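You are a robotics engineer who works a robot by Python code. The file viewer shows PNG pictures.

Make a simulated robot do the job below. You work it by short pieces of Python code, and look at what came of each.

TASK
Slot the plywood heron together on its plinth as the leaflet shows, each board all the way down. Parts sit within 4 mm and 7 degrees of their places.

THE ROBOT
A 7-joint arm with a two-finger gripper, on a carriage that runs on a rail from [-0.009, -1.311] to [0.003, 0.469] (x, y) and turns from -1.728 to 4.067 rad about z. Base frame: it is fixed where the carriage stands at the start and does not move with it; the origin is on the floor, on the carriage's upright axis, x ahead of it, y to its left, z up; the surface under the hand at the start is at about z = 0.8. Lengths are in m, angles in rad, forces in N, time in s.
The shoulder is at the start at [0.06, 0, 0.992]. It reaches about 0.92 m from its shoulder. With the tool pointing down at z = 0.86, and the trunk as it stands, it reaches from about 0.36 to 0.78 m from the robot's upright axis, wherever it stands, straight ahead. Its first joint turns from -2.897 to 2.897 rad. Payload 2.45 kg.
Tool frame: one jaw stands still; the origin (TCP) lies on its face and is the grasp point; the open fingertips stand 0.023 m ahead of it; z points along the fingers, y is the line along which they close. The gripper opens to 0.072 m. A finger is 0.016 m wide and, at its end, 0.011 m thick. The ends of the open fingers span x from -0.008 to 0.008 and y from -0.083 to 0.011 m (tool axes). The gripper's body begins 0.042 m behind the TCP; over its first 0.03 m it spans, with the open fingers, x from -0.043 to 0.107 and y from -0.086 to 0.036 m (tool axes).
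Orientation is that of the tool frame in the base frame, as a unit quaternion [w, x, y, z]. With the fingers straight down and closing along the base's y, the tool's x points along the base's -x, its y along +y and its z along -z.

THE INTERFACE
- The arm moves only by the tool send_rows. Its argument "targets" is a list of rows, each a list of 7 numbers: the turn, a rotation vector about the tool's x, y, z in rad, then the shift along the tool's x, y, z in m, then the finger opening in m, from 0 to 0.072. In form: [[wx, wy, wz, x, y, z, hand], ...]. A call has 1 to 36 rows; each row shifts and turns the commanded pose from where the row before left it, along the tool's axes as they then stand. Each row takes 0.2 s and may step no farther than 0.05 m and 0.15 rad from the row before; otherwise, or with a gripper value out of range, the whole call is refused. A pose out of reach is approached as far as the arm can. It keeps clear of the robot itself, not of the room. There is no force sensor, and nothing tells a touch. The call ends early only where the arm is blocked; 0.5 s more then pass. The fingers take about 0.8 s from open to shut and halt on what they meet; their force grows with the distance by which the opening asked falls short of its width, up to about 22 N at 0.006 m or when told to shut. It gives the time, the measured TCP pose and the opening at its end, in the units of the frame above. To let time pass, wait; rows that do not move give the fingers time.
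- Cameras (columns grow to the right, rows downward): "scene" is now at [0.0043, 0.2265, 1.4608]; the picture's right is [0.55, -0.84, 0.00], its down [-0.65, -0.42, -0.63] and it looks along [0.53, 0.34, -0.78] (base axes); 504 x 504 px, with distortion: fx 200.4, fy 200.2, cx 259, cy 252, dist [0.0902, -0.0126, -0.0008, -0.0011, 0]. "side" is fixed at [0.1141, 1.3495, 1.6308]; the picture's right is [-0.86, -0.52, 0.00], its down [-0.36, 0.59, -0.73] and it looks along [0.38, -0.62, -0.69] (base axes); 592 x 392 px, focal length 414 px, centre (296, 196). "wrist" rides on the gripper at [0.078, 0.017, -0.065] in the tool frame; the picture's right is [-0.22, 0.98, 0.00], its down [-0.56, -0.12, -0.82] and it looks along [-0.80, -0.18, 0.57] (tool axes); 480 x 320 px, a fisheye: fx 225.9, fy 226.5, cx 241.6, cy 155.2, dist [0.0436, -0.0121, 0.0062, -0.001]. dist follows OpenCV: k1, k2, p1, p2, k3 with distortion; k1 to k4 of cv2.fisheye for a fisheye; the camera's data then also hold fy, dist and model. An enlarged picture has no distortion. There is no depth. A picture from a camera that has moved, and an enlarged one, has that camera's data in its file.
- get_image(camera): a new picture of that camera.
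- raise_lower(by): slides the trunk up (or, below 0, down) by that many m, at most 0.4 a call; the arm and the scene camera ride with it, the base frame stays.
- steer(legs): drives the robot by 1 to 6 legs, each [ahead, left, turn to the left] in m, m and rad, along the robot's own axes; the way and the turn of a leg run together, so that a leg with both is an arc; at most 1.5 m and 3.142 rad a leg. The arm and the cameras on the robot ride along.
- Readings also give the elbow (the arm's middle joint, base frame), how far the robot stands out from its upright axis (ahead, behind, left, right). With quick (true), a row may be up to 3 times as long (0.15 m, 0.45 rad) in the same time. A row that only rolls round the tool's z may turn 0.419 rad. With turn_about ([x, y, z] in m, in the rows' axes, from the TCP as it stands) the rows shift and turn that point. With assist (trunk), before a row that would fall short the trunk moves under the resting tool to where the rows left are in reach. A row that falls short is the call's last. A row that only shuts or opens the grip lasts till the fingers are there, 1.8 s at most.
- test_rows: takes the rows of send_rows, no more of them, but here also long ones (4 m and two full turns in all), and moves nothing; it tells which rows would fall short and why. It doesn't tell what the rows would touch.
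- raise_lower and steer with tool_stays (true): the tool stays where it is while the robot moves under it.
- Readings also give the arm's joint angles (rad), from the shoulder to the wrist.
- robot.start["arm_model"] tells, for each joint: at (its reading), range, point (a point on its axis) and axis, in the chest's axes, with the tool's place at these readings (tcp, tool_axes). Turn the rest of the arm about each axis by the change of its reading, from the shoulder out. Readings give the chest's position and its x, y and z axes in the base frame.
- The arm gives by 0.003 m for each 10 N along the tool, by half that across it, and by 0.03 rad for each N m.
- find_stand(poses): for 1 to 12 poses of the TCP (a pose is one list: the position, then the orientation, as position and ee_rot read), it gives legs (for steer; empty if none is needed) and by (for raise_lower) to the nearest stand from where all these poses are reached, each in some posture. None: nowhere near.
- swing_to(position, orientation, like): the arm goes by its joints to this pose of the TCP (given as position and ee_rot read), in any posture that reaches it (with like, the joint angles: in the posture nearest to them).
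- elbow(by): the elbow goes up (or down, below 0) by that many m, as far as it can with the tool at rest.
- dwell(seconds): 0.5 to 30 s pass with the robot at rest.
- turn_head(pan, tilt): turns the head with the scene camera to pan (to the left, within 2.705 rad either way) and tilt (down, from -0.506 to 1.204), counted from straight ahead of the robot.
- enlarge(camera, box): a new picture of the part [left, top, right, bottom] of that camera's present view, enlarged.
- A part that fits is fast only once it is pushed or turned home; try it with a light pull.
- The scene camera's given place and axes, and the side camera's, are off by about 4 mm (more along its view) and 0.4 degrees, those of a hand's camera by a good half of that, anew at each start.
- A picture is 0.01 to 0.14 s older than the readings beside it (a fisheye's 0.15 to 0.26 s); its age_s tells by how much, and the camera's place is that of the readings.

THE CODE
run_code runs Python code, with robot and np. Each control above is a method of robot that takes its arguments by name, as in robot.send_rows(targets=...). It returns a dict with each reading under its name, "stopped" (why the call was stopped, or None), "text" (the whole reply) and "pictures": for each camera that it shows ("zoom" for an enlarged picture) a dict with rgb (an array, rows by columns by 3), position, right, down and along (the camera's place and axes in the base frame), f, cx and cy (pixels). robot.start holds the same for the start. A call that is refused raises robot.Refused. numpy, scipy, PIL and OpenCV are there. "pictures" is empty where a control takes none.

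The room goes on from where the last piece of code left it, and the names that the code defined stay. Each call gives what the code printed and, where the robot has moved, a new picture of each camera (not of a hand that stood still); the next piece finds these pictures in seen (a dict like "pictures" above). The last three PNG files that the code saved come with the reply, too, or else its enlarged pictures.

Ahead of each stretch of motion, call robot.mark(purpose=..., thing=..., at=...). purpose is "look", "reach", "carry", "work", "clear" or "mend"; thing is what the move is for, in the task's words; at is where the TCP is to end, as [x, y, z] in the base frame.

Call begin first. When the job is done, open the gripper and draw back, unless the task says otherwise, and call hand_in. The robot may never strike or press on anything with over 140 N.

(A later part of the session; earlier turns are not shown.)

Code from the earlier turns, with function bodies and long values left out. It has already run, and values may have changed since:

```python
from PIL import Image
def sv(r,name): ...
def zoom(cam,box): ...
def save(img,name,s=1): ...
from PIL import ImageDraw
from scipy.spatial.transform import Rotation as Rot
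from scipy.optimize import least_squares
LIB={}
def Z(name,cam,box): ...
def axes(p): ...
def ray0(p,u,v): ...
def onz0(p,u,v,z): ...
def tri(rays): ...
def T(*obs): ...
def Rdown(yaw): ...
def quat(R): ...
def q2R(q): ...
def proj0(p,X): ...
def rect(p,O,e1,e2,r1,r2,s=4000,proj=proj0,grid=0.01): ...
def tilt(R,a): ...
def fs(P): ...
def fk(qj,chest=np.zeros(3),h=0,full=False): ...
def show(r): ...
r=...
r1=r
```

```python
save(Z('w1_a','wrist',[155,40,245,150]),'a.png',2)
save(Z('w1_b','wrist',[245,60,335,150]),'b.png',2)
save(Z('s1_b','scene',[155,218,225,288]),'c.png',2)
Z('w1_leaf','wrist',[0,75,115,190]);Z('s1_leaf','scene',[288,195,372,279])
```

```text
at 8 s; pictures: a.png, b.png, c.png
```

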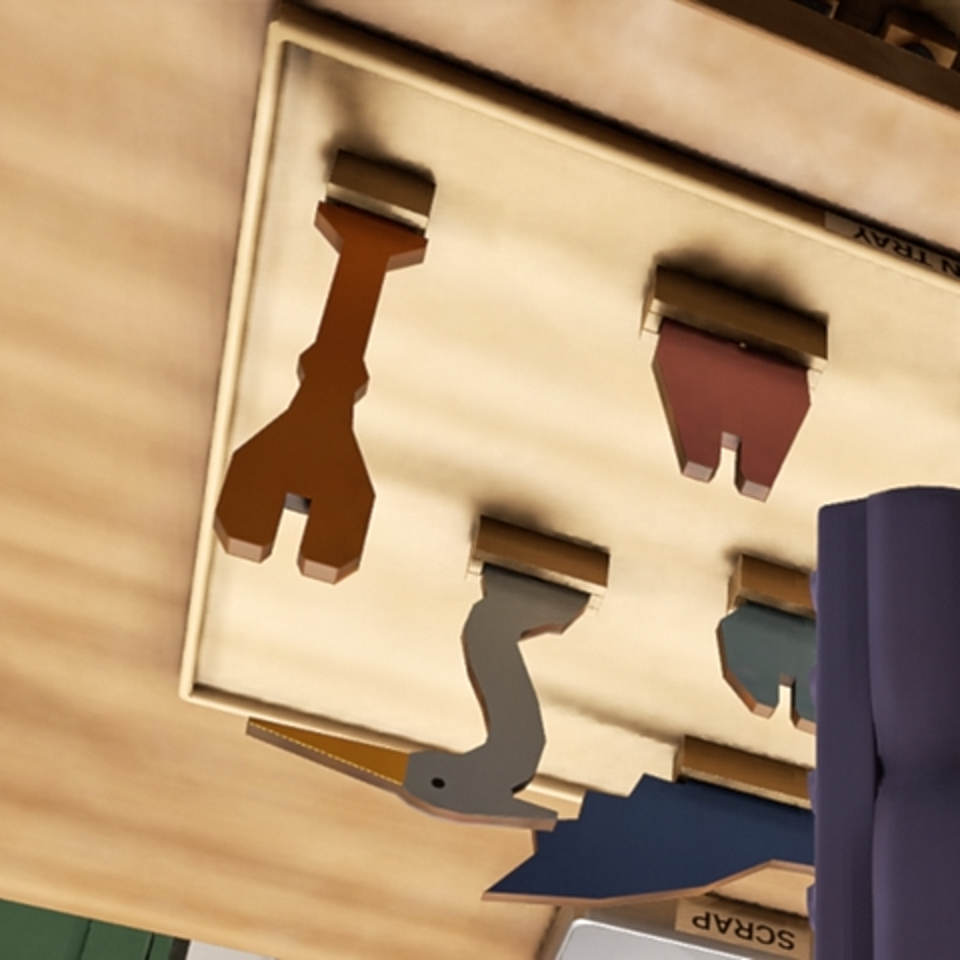

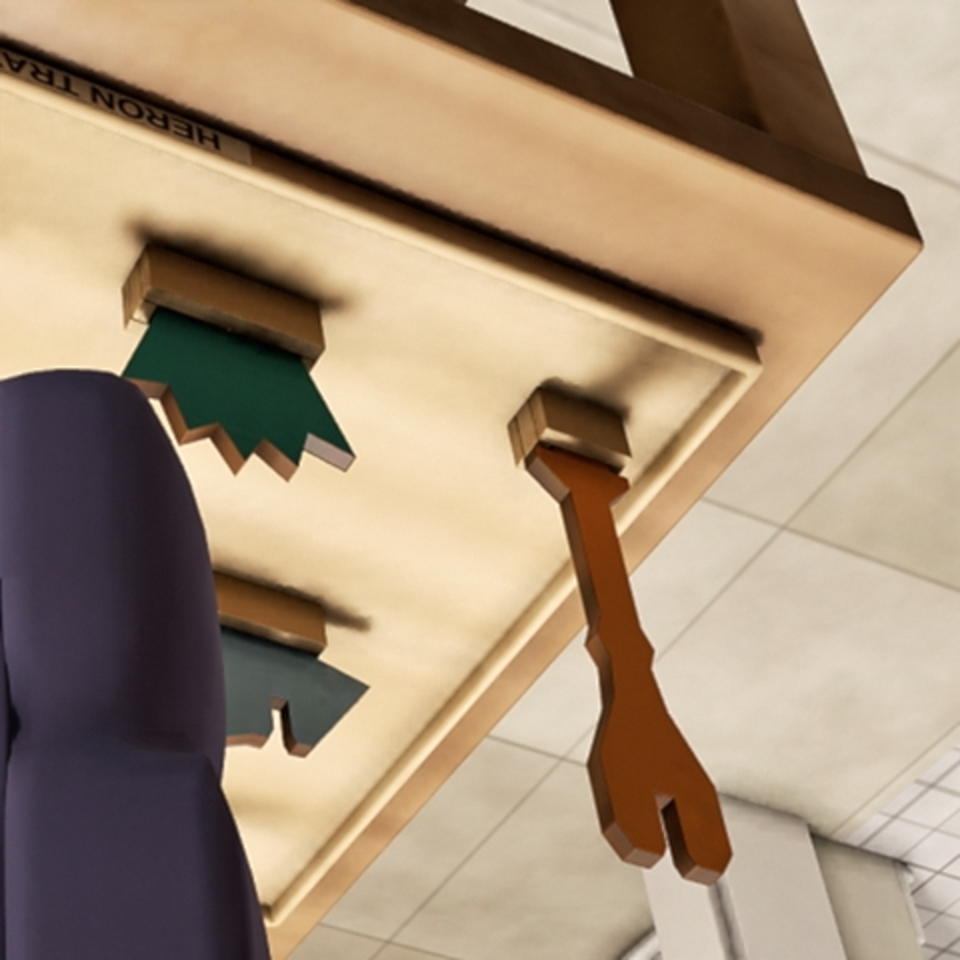

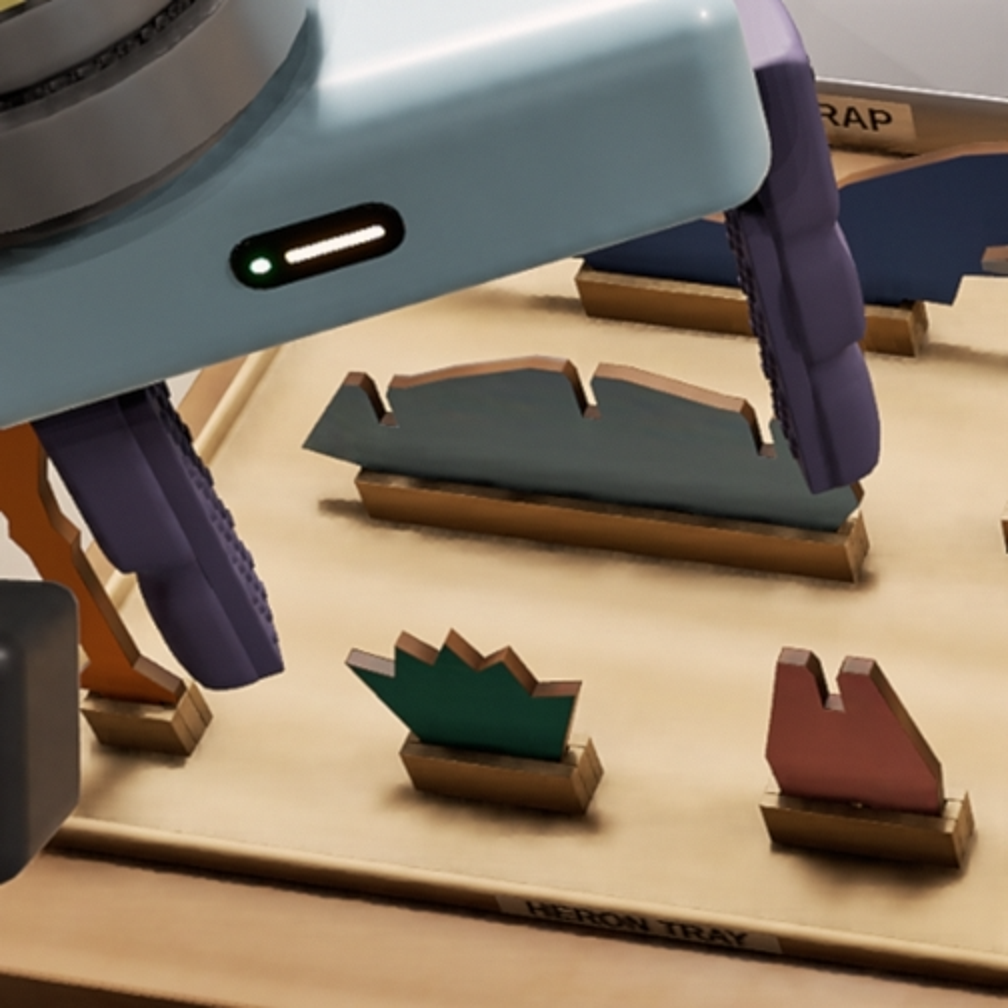

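```python
import time
TOOL={'0':(np.array(robot.start['position']),q2R(robot.start['ee_rot'])),'1':(np.array(r1['position']),q2R(r1['ee_rot']))}
for k,n in (('0','w0_plinth'),('1','w1_plinth')):
    P_,R_=TOOL[k];print(R_.T@(LIB[n]['position']-P_),'\n',R_.T@axes(LIB[n]))
OBS={
'pA':[('s0_plinth',222,225),('d0_plinth',319,585),('w0_plinth',630,583),('s1_plinth',179,396),('w1_plinth',865,749)],
'pB':[('s0_plinth',820,335),('d0_plinth',428,124),('w0_plinth',124,803),('s1_plinth',709,320),('w1_plinth',408,729)],
'pC':[('s0_plinth',762,636),('d0_plinth',848,178),('w0_plinth',97,587),('s1_plinth',840,601),('w1_plinth',176,421)],
'pD':[('s0_plinth',115,506),('d0_plinth',784,652),('w0_plinth',726,251),('s1_plinth',268,689),('w1_plinth',728,449)],
'pD2':[('s0_plinth',121,566),('d0_plinth',772,736),('w0_plinth',665,232),('s1_plinth',261,736),('w1_plinth',757,415)],
'pC2':[('s0_plinth',749,693),('w0_plinth',74,559),('s1_plinth',817,648),('w1_plinth',226,387)],
'eye':[('s0_c',706,82),('d0_c',450,150),('s1_a',551,227),('w1_a',437.5,783)],
'bodytail':[('s0_a',598,447),('d0_a',120,352),('s1_b',303,447),('w1_b',369,687)],
'wingtip':[('s0_b',745,340),('d0_b',727,52),('s1_a',526,93),('w1_a',489,893)],
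'tailfar':[('s0_a',468,603),('d0_a',586,277),('s1_b',346,662),('w1_b',356,457)],
'tailnear':[('s0_a',626,684),('d0_a',738,68),('s1_b',578,696)],
'L1slot':[('s0_c',552,318),('d0_c',880,127),('s1_a',656,518),('w1_a',288,492)],
'L2slot':[('s0_a',166,243),('d0_a',346,326),('w1_b',659,793)],
}
# fingertip corners, in the tool frame
TOBS=[('w0_grip','0',(0.008,-0.0718,0.023),333,377),('w0_grip','0',(-0.008,-0.0718,0.023),389,433),('w0_grip','0',(0.008,0,0.023),753,299),
('s0_grip','0',(0.008,-0.0718,0.023),550,811),('s1_b','1',(0.008,-0.0718,0.023),812,493),('s1_b','1',(-0.008,0,0.023),284,668),('w1_a','1',(0.008,0,0.023),819,507)]
def shot(n): return n.split('_')[0]
CAL={'scene':np.zeros(6),'side':np.zeros(6),'wrist':np.zeros(6)};SH={};ST0=np.zeros(3)
def campose(n,CAL_=None,SH_=None,ST_=None):
    CAL_=CAL if CAL_ is None else CAL_;SH_=SH if SH_ is None else SH_;ST_=ST0 if ST_ is None else ST_
    p=LIB[n]
    if 'R' not in p: p['R']=axes(p)
    d=CAL_[p['cam']]+SH_.get(shot(n),0)
    R=p['R']@Rot.from_rotvec(d[:3]).as_matrix();o=p['position']+p['R']@d[3:]
    if shot(n) in('s0','w0'):
        S=Rot.from_rotvec([0,0,ST_[2]]).as_matrix();R=S@R;o=S@o+[ST_[0],ST_[1],0]
    return o,R
def pj(n,X,pose=None):
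    p=LIB[n];o,R=campose(n) if pose is None else pose
    c=(np.atleast_2d(X)-o)@R; return np.c_[p['cx']+p['f']*c[:,0]/c[:,2],p['cy']+p['f']*c[:,1]/c[:,2]]
def ray(n,u,v):
    p=LIB[n];o,R=campose(n);d=R@[(u-p['cx'])/p['f'],(v-p['cy'])/p['f'],1];return o,d/np.linalg.norm(d)
def T(*obs): return tri([ray(n,u/2,v/2) for n,u,v in obs])
def BA(verbose=True):
    global CAL,SH,ST0,PTS
    names=list(OBS);shots=sorted({shot(o[0]) for v in OBS.values() for o in v if o[0][0]!='d'});cams=['scene','side','wrist']
    x0=np.r_[np.concatenate([CAL[c] for c in cams]),ST0,np.concatenate([SH.get(s,np.zeros(6)) for s in shots]),np.concatenate([T(*OBS[n])[0] for n in names])]
    def un(x):
        return {c:x[6*i:6*i+6] for i,c in enumerate(cams)},{s:x[21+6*i:27+6*i] for i,s in enumerate(shots)},x[18:21],x[21+6*len(shots):].reshape(-1,3)
    def f(x,rep=False):
        c,s,st,X=un(x);res=[];cache={}
        def cp(n):
            if n not in cache: cache[n]=campose(n,c,s,st)
            return cache[n]
        for k,Xk in zip(names,X):
            e=[pj(n,Xk,cp(n))[0]-[u/2,v/2] for n,u,v in OBS[k]];res+=[a/0.6 for a in e]
            if rep: print(k,Xk,np.round(np.linalg.norm(e,axis=1),1))
        for n,t,Xt,u,v in TOBS:
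            P_,R_=TOOL[t];Xw=P_+R_@Xt
            if t=='0': Xw=Rot.from_rotvec([0,0,st[2]]).apply(Xw)+[st[0],st[1],0]
            e=(pj(n,Xw,cp(n))[0]-[u/2,v/2])*np.linalg.norm(Xw-cp(n)[0])/LIB[n]['f'];res.append(e/0.0007)
            if rep: print(n,Xt,e*1000)
        for k in cams: res.append(c[k]/(np.array([.005]*3+[.003,.003,.005])*(0.6 if k=='wrist' else 1)))
        for k in shots: res.append(s[k]/np.array([.001]*3+[.0005]*3))
        res.append(st/[.002,.002,.003])
        return np.concatenate(res)
    o=least_squares(f,x0,x_scale=1e-3,loss='soft_l1',f_scale=2);CAL,SH,ST0,X=un(o.x);PTS=dict(zip(names,X))
    if verbose: f(o.x,True);print({k:v*1000 for k,v in CAL.items()},{k:v*1000 for k,v in SH.items()},ST0*1000,o.cost)
BA()
print([np.linalg.norm(PTS['p'+a]-PTS['p'+b]) for a,b in('AB','BC','CD','DA')])
```

```text
[ 0.0784  0.0171 -0.0643] 
 [[-0.2177 -0.5597 -0.7996]
 [ 0.976  -0.1259 -0.1775]
 [-0.0013 -0.8191  0.5737]]
[ 0.0775  0.0183 -0.066 ] 
 [[-0.2171 -0.5607 -0.7991]
 [ 0.9761 -0.1236 -0.1785]
 [ 0.0013 -0.8187  0.5742]]
pA [0.4893 0.5913 0.8261] [0.4 0.2 0.4 0.3 0.5]
pB [0.5493 0.4213 0.8256] [0.2 0.2 0.2 0.3 0.2]
pC [0.4454 0.3848 0.8252] [0.4 0.2 0.3 0.4 0.2]
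pD [0.3854 0.555  0.8256] [0.2 0.4 0.3 0.4 0.4]
pD2 [0.3855 0.5547 0.798 ] [0.2 0.4 0.1 0.6 0.3]
pC2 [0.4455 0.385  0.7978] [0.4 0.5 0.2 0.2]
eye [0.5382 0.8116 0.9367] [0.4 0.1 0.5 0.4]
bodytail [0.52   1.1005 0.8303] [0.3 0.1 0.2 0.3]
wingtip [0.623  0.8443 0.9119] [0.2 0.9 0.8 1.3]
tailfar [0.4142 1.0293 0.8598] [0.8 1.6 0.9 0.6]
tailnear [0.4141 0.955  0.8599] [0.2 0.1 0.3]
L1slot [0.412  0.7492 0.9594] [0.6 0.5 0.5 0.4]
L2slot [0.4134 1.1097 0.9606] [0.7 0.7 1. ]
w0_grip (0.008, -0.0718, 0.023) [ 0.0512 -0.2637]
w0_grip (-0.008, -0.0718, 0.023) [0.8165 0.6467]
w0_grip (0.008, 0, 0.023) [-0.5813  0.1374]
s0_grip (0.008, -0.0718, 0.023) [-0.2332 -0.3485]
s1_b (0.008, -0.0718, 0.023) [0.2658 2.2805]
s1_b (-0.008, 0, 0.023) [ -0.9169 -10.7391]
w1_a (0.008, 0, 0.023) [-0.8544 -1.0636]
{'scene': array([-1.4152, -2.3706, -5.1051, -2.3276, -2.9868,  8.063 ]), 'side': array([ 1.8133, -1.5618,  0.1487,  0.7131,  2.3447,  0.0484]), 'wrist': array([ 0.1099,  2.6935,  2.0949, -0.347 ,  0.5716,  0.9655])} {'s0': array([ 0.174 ,  0.1353, -0.092 ,  0.151 , -0.2009,  0.1613]), 's1': array([-0.2309, -0.2287, -0.0901, -0.2143,  0.1236, -0.0969]), 'w0': array([ 0.2414,  0.5913, -0.0004,  0.2999,  0.1703,  0.0822]), 'w1': array([-0.229 , -0.2973,  0.2215, -0.3306, -0.1253, -0.0555])} [ 0.1728 -1.2247  0.361 ] 58.37303138331786
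[np.float64(0.18025078456414095), np.float64(0.1100556850600679), np.float64(0.18043341564793317), np.float64(0.10997023748678368)]
at 8 s; pictures: none, as the robot has not moved
```

```python
TOBS[5]=('s1_b','1',(0.008,0,0.023),284,668)
BA()
def RC(n,O,e1,e2,r1,r2,s=4000,grid=0.01): return rect(LIB[n],O,e1,e2,r1,r2,s,proj=lambda p,X:pj(n,X),grid=grid)
ey=np.array([0,-1.,0]);ez=np.array([0,0,1.]);ex=np.array([1.,0,0])
save(np.hstack([RC(n,[0.4122,0.7525,0.8],ey,ez,(-.035,.035),(-0.005,.19),5000) for n in ('s0_c','s1_a','w1_a','d0_c')]),'a.png')
save(np.hstack([RC(n,[0.4135,1.113,0.8],ey,ez,(-.035,.035),(-0.005,.19),5000) for n in ('s0_a','w1_b','d0_a')]),'b.png')
pc=np.mean([PTS['p'+k] for k in 'ABCD'],0);U=PTS['pA']+PTS['pD']-PTS['pB']-PTS['pC'];U[2]=0;U/=np.linalg.norm(U);V=np.cross(U,ez);print(pc,U,V,np.degrees(np.arctan2(U[1],U[0])))
save(np.vstack([RC(n,pc,-U,V,(-.04,.04),(-0.015,.015),10000,0.005) for n in ('s0_plinth','s1_plinth','w0_plinth','d0_plinth')]),'c.png')
```

```text
pA [0.489  0.5908 0.8256] [0.3 0.2 0.4 0.3 0.5]
pB [0.549  0.4212 0.8254] [0.3 0.2 0.3 0.3 0.3]
pC [0.4454 0.3846 0.8251] [0.4 0.2 0.3 0.4 0.1]
pD [0.3853 0.5544 0.8252] [0.3 0.4 0.2 0.4 0.4]
pD2 [0.3853 0.5542 0.7976] [0.1 0.5 0.1 0.6 0.3]
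pC2 [0.4454 0.3848 0.7978] [0.3 0.4 0.2 0.3]
eye [0.5377 0.8111 0.9358] [0.3 0.  0.4 0.3]
bodytail [0.5191 1.0996 0.8293] [0.2 0.1 0.2 0.2]
wingtip [0.6223 0.8439 0.9111] [0.2 0.8 0.8 1.3]
tailfar [0.4135 1.0283 0.8588] [0.8 1.6 0.7 0.7]
tailnear [0.4136 0.9541 0.8589] [0.2 0.2 0.4]
L1slot [0.4118 0.7486 0.9585] [0.7 0.4 0.6 0.3]
L2slot [0.4126 1.1088 0.9594] [0.7 0.7 0.9]
w0_grip (0.008, -0.0718, 0.023) [-0.1121 -0.2308]
w0_grip (-0.008, -0.0718, 0.023) [0.7026 0.7534]
w0_grip (0.008, 0, 0.023) [-0.2881  0.1803]
s0_grip (0.008, -0.0718, 0.023) [-0.1175 -0.8859]
s1_b (0.008, -0.0718, 0.023) [-0.9005  0.838 ]
s1_b (0.008, 0, 0.023) [0.7372 0.0947]
w1_a (0.008, 0, 0.023) [-0.4515 -0.5503]
{'scene': array([-0.8381, -3.159 , -6.8493, -1.1494, -1.594 ,  9.3375]), 'side': array([ 2.6367, -1.4914, -1.4577,  1.1803,  3.5977,  1.7831]), 'wrist': array([ 1.0646,  2.8804,  0.8322, -0.6519,  0.236 ,  1.6458])} {'s0': array([-0.0696,  0.1677, -0.1909,  0.1478, -0.3692,  0.1729]), 's1': array([ 0.0361, -0.2906, -0.036 , -0.1804,  0.3186, -0.1027]), 'w0': array([-0.0734,  0.5903, -0.0425,  0.3371,  0.3385,  0.0992]), 'w1': array([ 0.1907, -0.2803,  0.1343, -0.3969, -0.3173, -0.0547])} [ 0.4007 -0.5629  0.0816] 28.829214921924624
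[0.4672 0.4878 0.8253] [-0.3334  0.9428  0.    ] [ 0.9428  0.3334 -0.    ] 109.47576037887453
at 8 s; pictures: a.png, b.png, c.png
```

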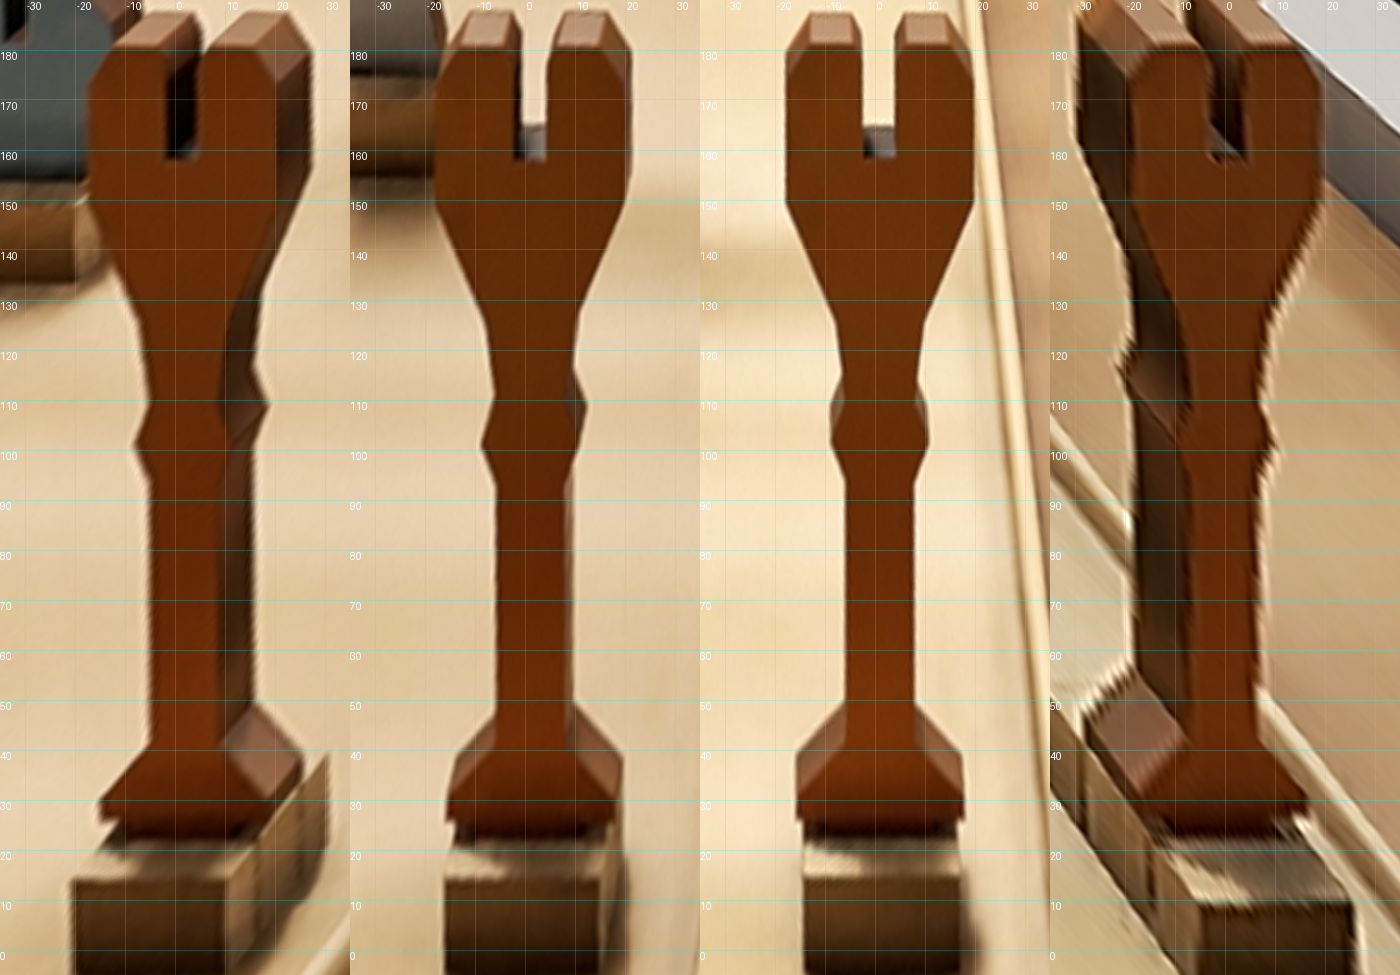

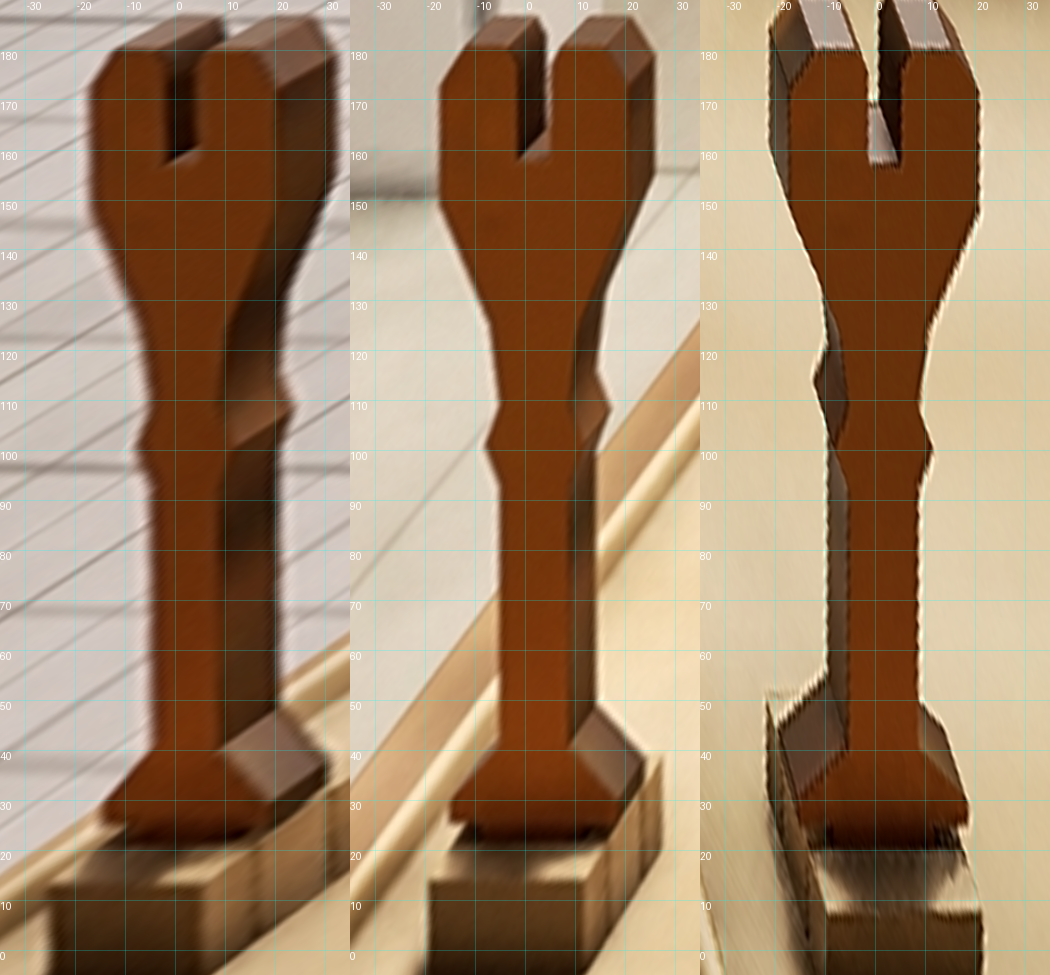

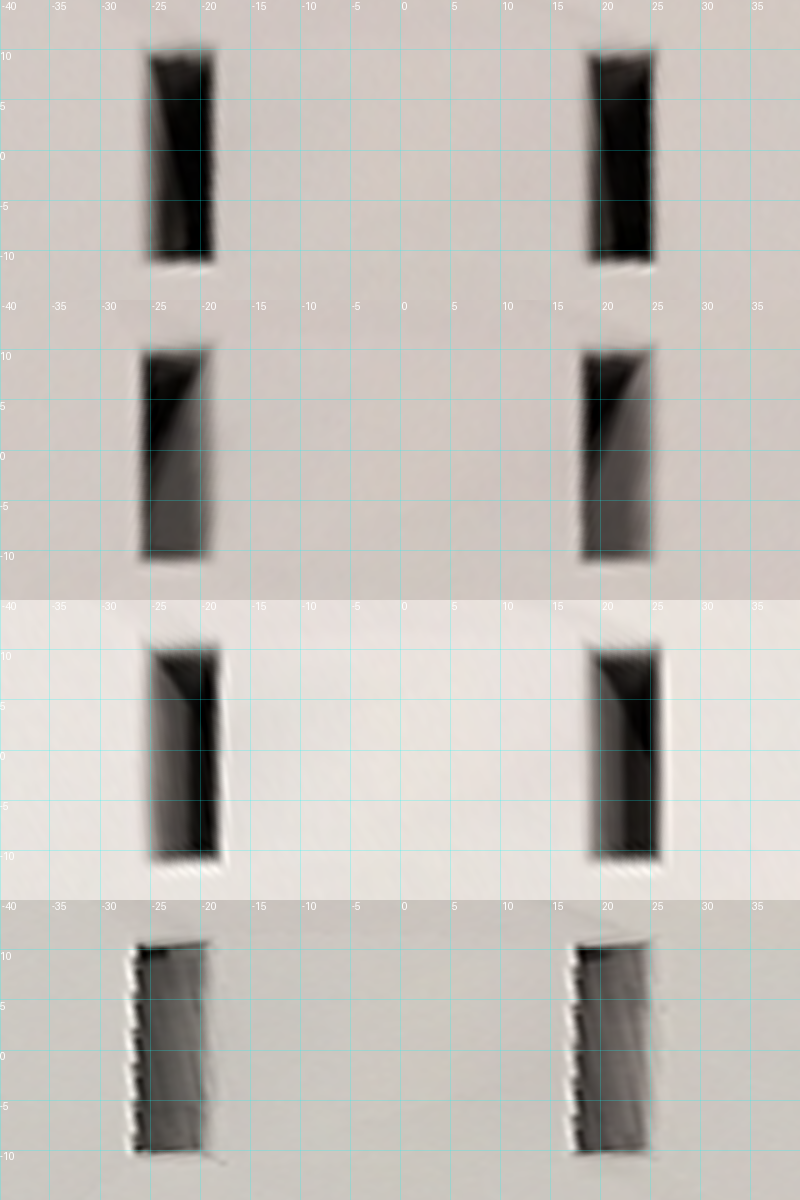

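```python
save(np.vstack([RC(n,[0.5191,0.99,0.8],ey,ez,(-.12,.11),(0.01,.10),5500) for n in ('s1_b','s0_b')]),'a.png')
save(np.hstack([RC(n,[0.5377,0.82,0.8],ey,ez,(-.045,.085),(0.01,.16),5500) for n in ('s1_a','w1_a')]),'b.png')
save(np.vstack([np.hstack([RC(n,[0.4135,0.991,0.8],ey,ez,(-.045,.045),(0.01,.10),6000) for n in ('s1_b','w1_b')]),np.hstack([RC(n,[0.4125,0.873,0.8],ey,ez,(-.045,.045),(0.01,.10),6000) for n in ('s1_b','w1_a')])]),'c.png')
```

```text
at 8 s; pictures: a.png, b.png, c.png
```

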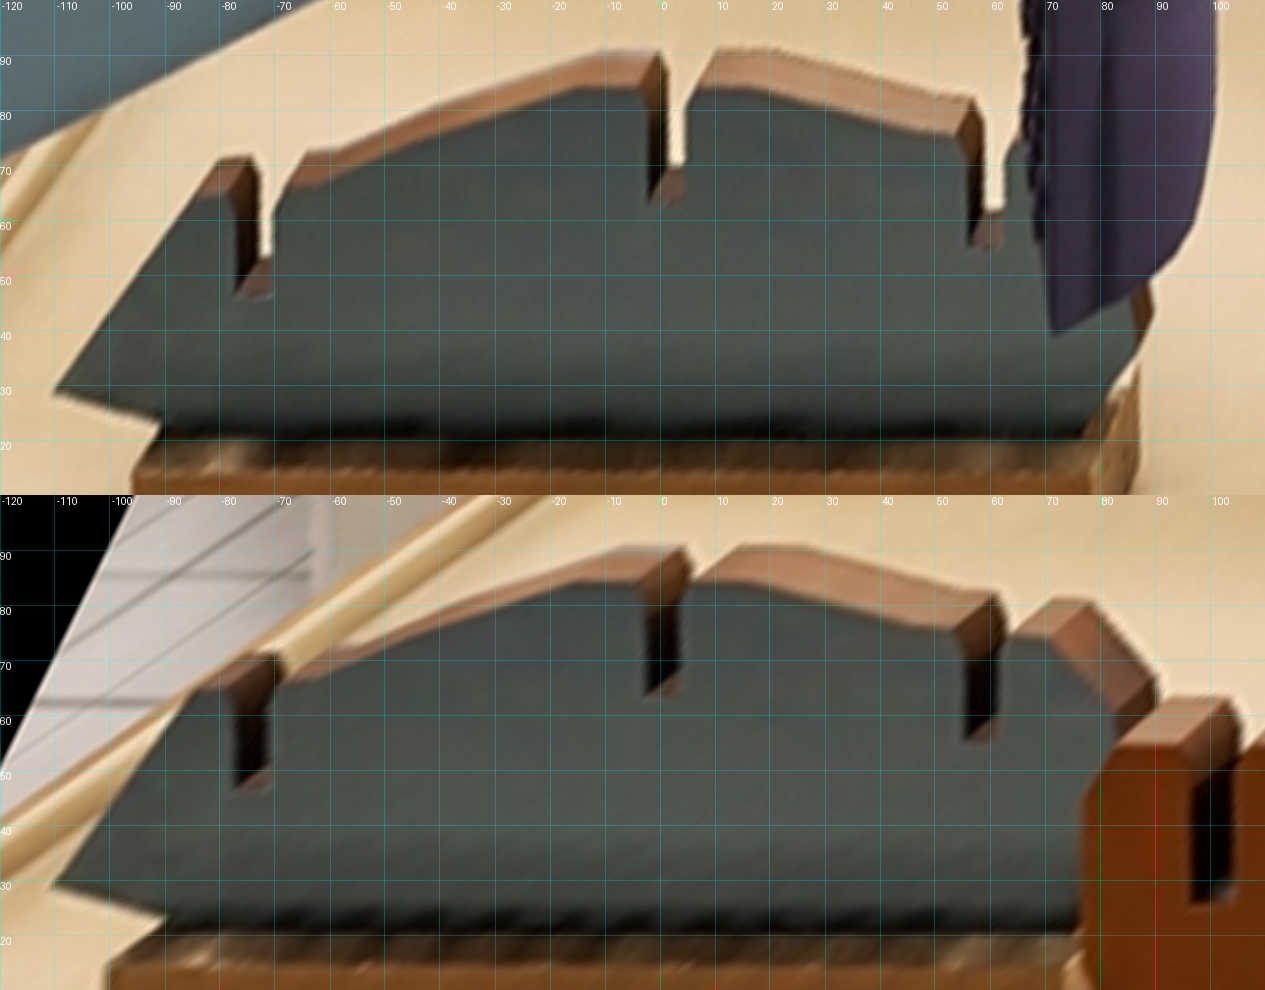

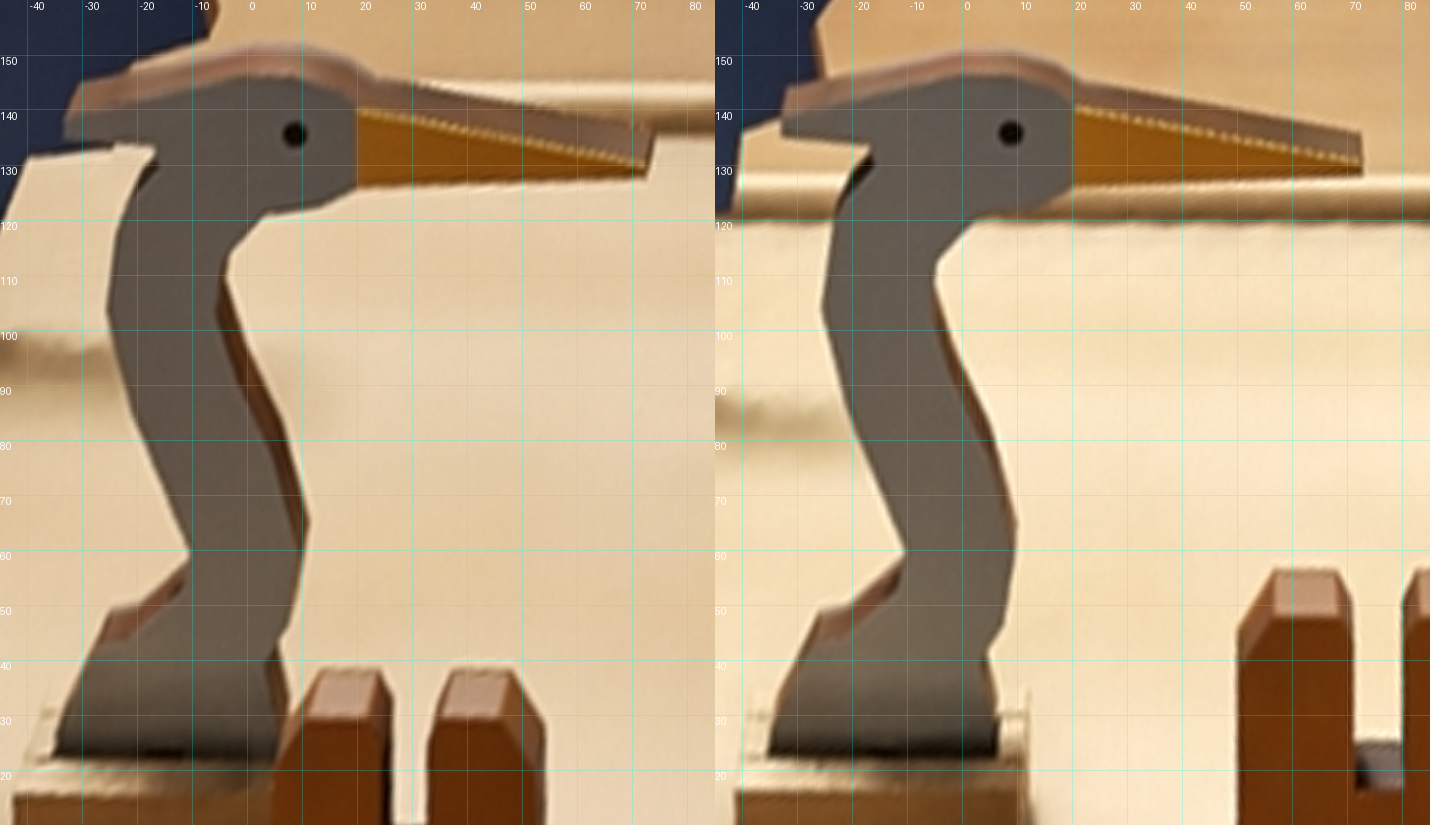

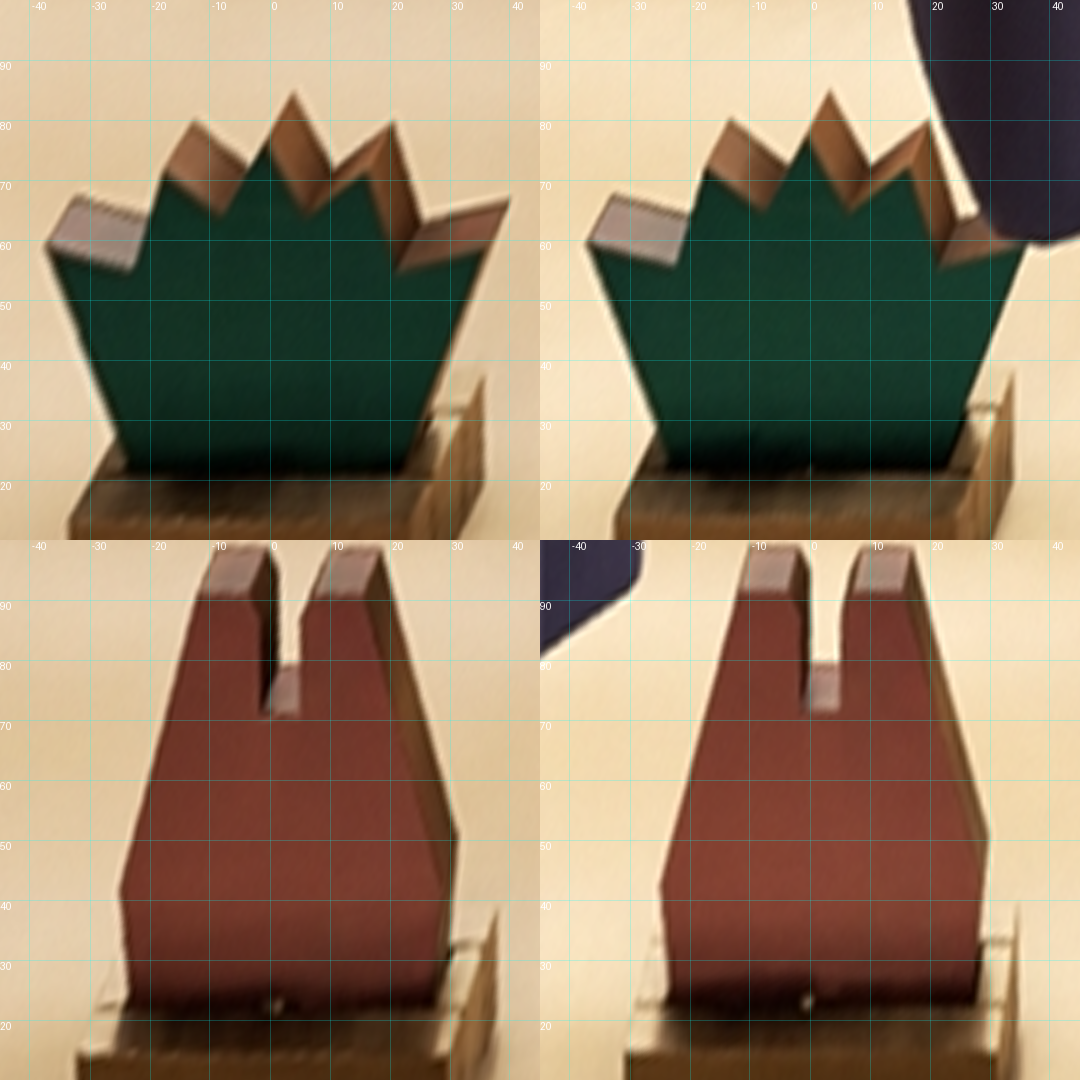

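```python
from scipy.ndimage import map_coordinates, gaussian_filter
class Ob:
    # extruded outline: local x,z in the board's plane, y through its thickness
    def __init__(s,pts,t,R=None,th=.006,sym=False,zmin=None):
        s.v=np.array(pts,float)/1000;s.sym=sym;s.t=np.array(t,float);s.R=np.array([[0,-1,0],[1,0,0],[0,0,1.]]).T if R is None else R;s.th=th;s.zmin=zmin
    def poly(s,v=None):
        v=s.v if v is None else v
        if not s.sym: return v
        m=(v*[-1,1])[::-1]
        return np.r_[v,m[np.abs(s.v[::-1,0])>1e-3]]
    def inside(s,a):
        P=s.poly();x,y=a[...,0],a[...,1];c=np.zeros(x.shape,bool)
        for (x1,y1),(x2,y2) in zip(P,np.roll(P,-1,0)):
            if y1!=y2: c^=((y1>y)!=(y2>y))&(x<(x2-x1)*(y-y1)/(y2-y1)+x1)
        return c
    def hides(s,X,o,eps=0.0004):
        a=(X-s.t)@s.R;c=(o-s.t)@s.R;d=c-a;L=np.linalg.norm(d,axis=1);d=d/L[:,None]
        dy=np.where(np.abs(d[:,1])<1e-6,1e-6,d[:,1]);t1=(-s.th/2+1e-5-a[:,1])/dy;t2=(s.th/2-1e-5-a[:,1])/dy
        lo=np.maximum(np.minimum(t1,t2),eps);hi=np.minimum(np.maximum(t1,t2),L)
        tt=lo[:,None]+(hi-lo)[:,None]*np.linspace(0,1,24);Q=a[:,None]+tt[...,None]*d[:,None]
        return (hi>lo)&s.inside(Q[...,[0,2]]).any(1)
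    def verts(s,v=None,R=None,t=None,th=None):
        P=s.poly(v);th=s.th if th is None else th;n=len(P)
        L=np.r_[np.c_[P[:,0],np.full(n,-th/2),P[:,1]],np.c_[P[:,0],np.full(n,th/2),P[:,1]]]
        return L@(s.R if R is None else R).T+(s.t if t is None else t)
    def edges(s):
        n=len(s.poly());return [(i+k,(i+1)%n+k) for k in(0,n) for i in range(n)]
    def W(s,a,b,d=0): return s.t+s.R@np.array([a,d,b])/1000
def sh(p,da,db=0): return [(a-da,b-db) for a,b in p]
leg=[(3.4,132.5),(3.4,151),(5.6,155),(13,155),(19,147),(19,124),(9,100),(7.2,84),(9.8,76),(7,67),(7,15),(16.5,4),(16.5,0),(10,0),(10,-22)]
OB={}
OB['L1']=Ob(leg,[0.4149,0.752,0.826],sym=True,zmin=.826)
OB['L2']=Ob(leg,[0.4158,1.1122,0.8255],sym=True,zmin=.826)
OB['body']=Ob(sh([(-110,29.3),(-84.5,64.3),(-79,64.5),(-77,60.5),(-77,46),(-70.3,46),(-70.3,61.5),(-67.8,66),(-62,66.3),(-44,75),(-15,84),(-4.5,84),(-2.3,80),(-2.3,62.5),(4.4,62.5),(4.4,80),(6.6,84),(16,84),(47,76),(53.5,75.3),(55.7,71),(55.7,55),(62.4,55),(62.4,71),(64.6,74.7),(70.5,74),(82.5,60),(86.5,37),(78,21),(50,5),(-40,5)],1),[0.5221,0.989,0.8],zmin=.826)
OB['neck']=Ob(sh([(-35,22),(-33,32),(-27.5,43),(-22,43.5),(-13,51),(-10.5,59),(-20.5,84),(-25.3,104),(-23.3,118),(-16,130),(-17,133.3),(-33,135),(-33,138.5),(-20,141),(-8,145),(0,146.3),(8,146),(15,143.5),(20,140),(72,130.5),(72,128),(20,126),(13,122.5),(3,121),(-3.5,113),(-5.5,104),(-1,90),(4.5,77),(9.3,59),(7.5,47),(3.5,38),(6,22),(3,4),(-32,4)],-14.5),[0.5407,0.8345,0.8],zmin=.826)
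OB['tail']=Ob([(0,77),(6.8,63.5),(17,71),(22.2,55),(36.7,59),(22.5,21),(16,4)],[0.4165,0.9915,0.8],sym=True,zmin=.826)
OB['breast']=Ob([(3.4,71),(3.4,86.5),(5.6,90.7),(14,90.7),(26.7,42),(25,22),(16,4)],[0.4155,0.8717,0.8],sym=True,zmin=.826)
OB['wings']=Ob([(0,55),(18,57),(48,81),(91,101),(136,111.5),(119,85.5),(120.5,68.5),(102,62.5),(101,46.5),(83,43.5),(77,27.5),(59,28.5),(50,15),(20,4)],[0.6253,0.980,0.8],sym=True,zmin=.826)
OB['plinth']=Ob([(-90,-55),(-90,55),(90,55),(90,-55)],pc-[0,0,.014],R=np.array([U,ez,np.cross(U,ez)]).T,th=.028,zmin=.803)
def samples(n,k,others,step=4,occ=()):
    ob=OB[k];pose=campose(n);o=pose[0];Vv=ob.verts();c=(Vv-o)@pose[1]
    uv=pj(n,Vv,pose);H,Wd=LIB[n]['rgb'].shape[:2];I=[];J=[];Tt=[]
    for i,j in ob.edges():
        if min(c[i,2],c[j,2])<0.01: continue
        L=np.linalg.norm(uv[i]-uv[j])
        if L<7 or L>4000: continue
        for t in np.linspace(3/L,1-3/L,max(1,int((L-6)/step)+1)): I.append(i);J.append(j);Tt.append(t)
    if not I: return None
    I,J,Tt=map(np.array,(I,J,Tt));X=Vv[I]+(Vv[J]-Vv[I])*Tt[:,None];p=pj(n,X,pose)
    ok=(p[:,0]>7)&(p[:,1]>7)&(p[:,0]<Wd-7)&(p[:,1]<H-7)
    if ob.zmin: ok&=X[:,2]>ob.zmin
    if not ok.any(): return None
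    I,J,X,p=I[ok],J[ok],X[ok],p[ok];ok=np.ones(len(X),bool)
    for m in [OB[m] for m in others]+list(occ): ok&=~m.hides(X,o)
    return (I[ok],J[ok],X[ok],p[ok],uv) if ok.any() else None
def measure(n,k,others,rad=3,occ=(),thr=4):
    S=samples(n,k,others,occ=occ)
    if S is None: return None
    I,J,X,p,uv=S;d=uv[J]-uv[I];d/=np.linalg.norm(d,axis=1)[:,None];nn=np.c_[-d[:,1],d[:,0]]
    if 'g' not in LIB[n]: LIB[n]['g']=gaussian_filter(LIB[n]['rgb'].astype(np.float32),(.6,.6,0))
    g=LIB[n]['g'];s=np.arange(-rad-.75,rad+.76,.25)
    Q=p[:,None,None]+s[None,:,None,None]*nn[:,None,None]+np.array([-1.5,0,1.5])[None,None,:,None]*d[:,None,None]-.5
    pr=np.stack([map_coordinates(g[...,c],[Q[...,1],Q[...,0]],order=1,mode='nearest').mean(2) for c in range(3)],-1)
    gr=np.linalg.norm(pr[:,4:]-pr[:,:-4],axis=2);s2=s[2:-2]
    lm=np.zeros_like(gr,bool);lm[:,1:-1]=(gr[:,1:-1]>=gr[:,:-2])&(gr[:,1:-1]>gr[:,2:])
    sc=np.where(lm,np.sqrt(gr)*np.exp(-.5*(s2/(rad*.8))**2),0);b=np.clip(sc.argmax(1),1,len(s2)-2);a=np.arange(len(b))
    g0,g1,g2=gr[a,b-1],gr[a,b],gr[a,b+1];off=s2[b]+.25*np.clip(.5*(g0-g2)/np.minimum(g0-2*g1+g2,-1e-6),-1,1)
    ok=(sc.max(1)>0)&(g1>thr)
    if ok.sum()<3: return None
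    return I[ok],J[ok],(p+off[:,None]*nn)[ok],np.clip(g1[ok]/25,.3,1)
def overlay(n,ks,s=2,occ=(),others=None):
    im=Image.fromarray(LIB[n]['rgb']);im=im.resize((im.width*s,im.height*s),Image.BICUBIC);d=ImageDraw.Draw(im)
    for k in ks:
        S=samples(n,k,ks if others is None else others,step=3,occ=occ)
        if S:
            for u,v in S[3]*s: d.rectangle([u-.7,v-.7,u+.3,v+.3],fill=(0,255,0))
    return np.array(im)
def hand(P,R,gap):
    # boxes that hide things: two fingers and the body
    def box(x,y,z): return Ob([(x[0],z[0]),(x[0],z[1]),(x[1],z[1]),(x[1],z[0])],P+R@[0,(y[0]+y[1])/2000,0],R=R,th=(y[1]-y[0])/1000)
    g=gap*1000
    return [box((-9,9),(0.3,15),(-45,24)),box((-9,9),(-g-15,-g-.3),(-45,24)),box((-44,24),(-88,38),(-200,-41)),box((60,108),(-5,40),(-95,-55))]
HAND={'0':hand(*TOOL['0'],.0718),'1':hand(*TOOL['1'],.0718)}
def occ_of(n): return [] if n[0]=='w' and False else HAND.get(shot(n)[1:],[])[:3 if n[0]=='w' else 4]
ALL=list(OB)
save(overlay('s0_b',ALL),'a.png');save(overlay('w1_a',ALL,occ=occ_of('w1_a')),'b.png');save(overlay('d0_b',ALL),'c.png')
```

```text
at 8 s; pictures: a.png, b.png, c.png
```

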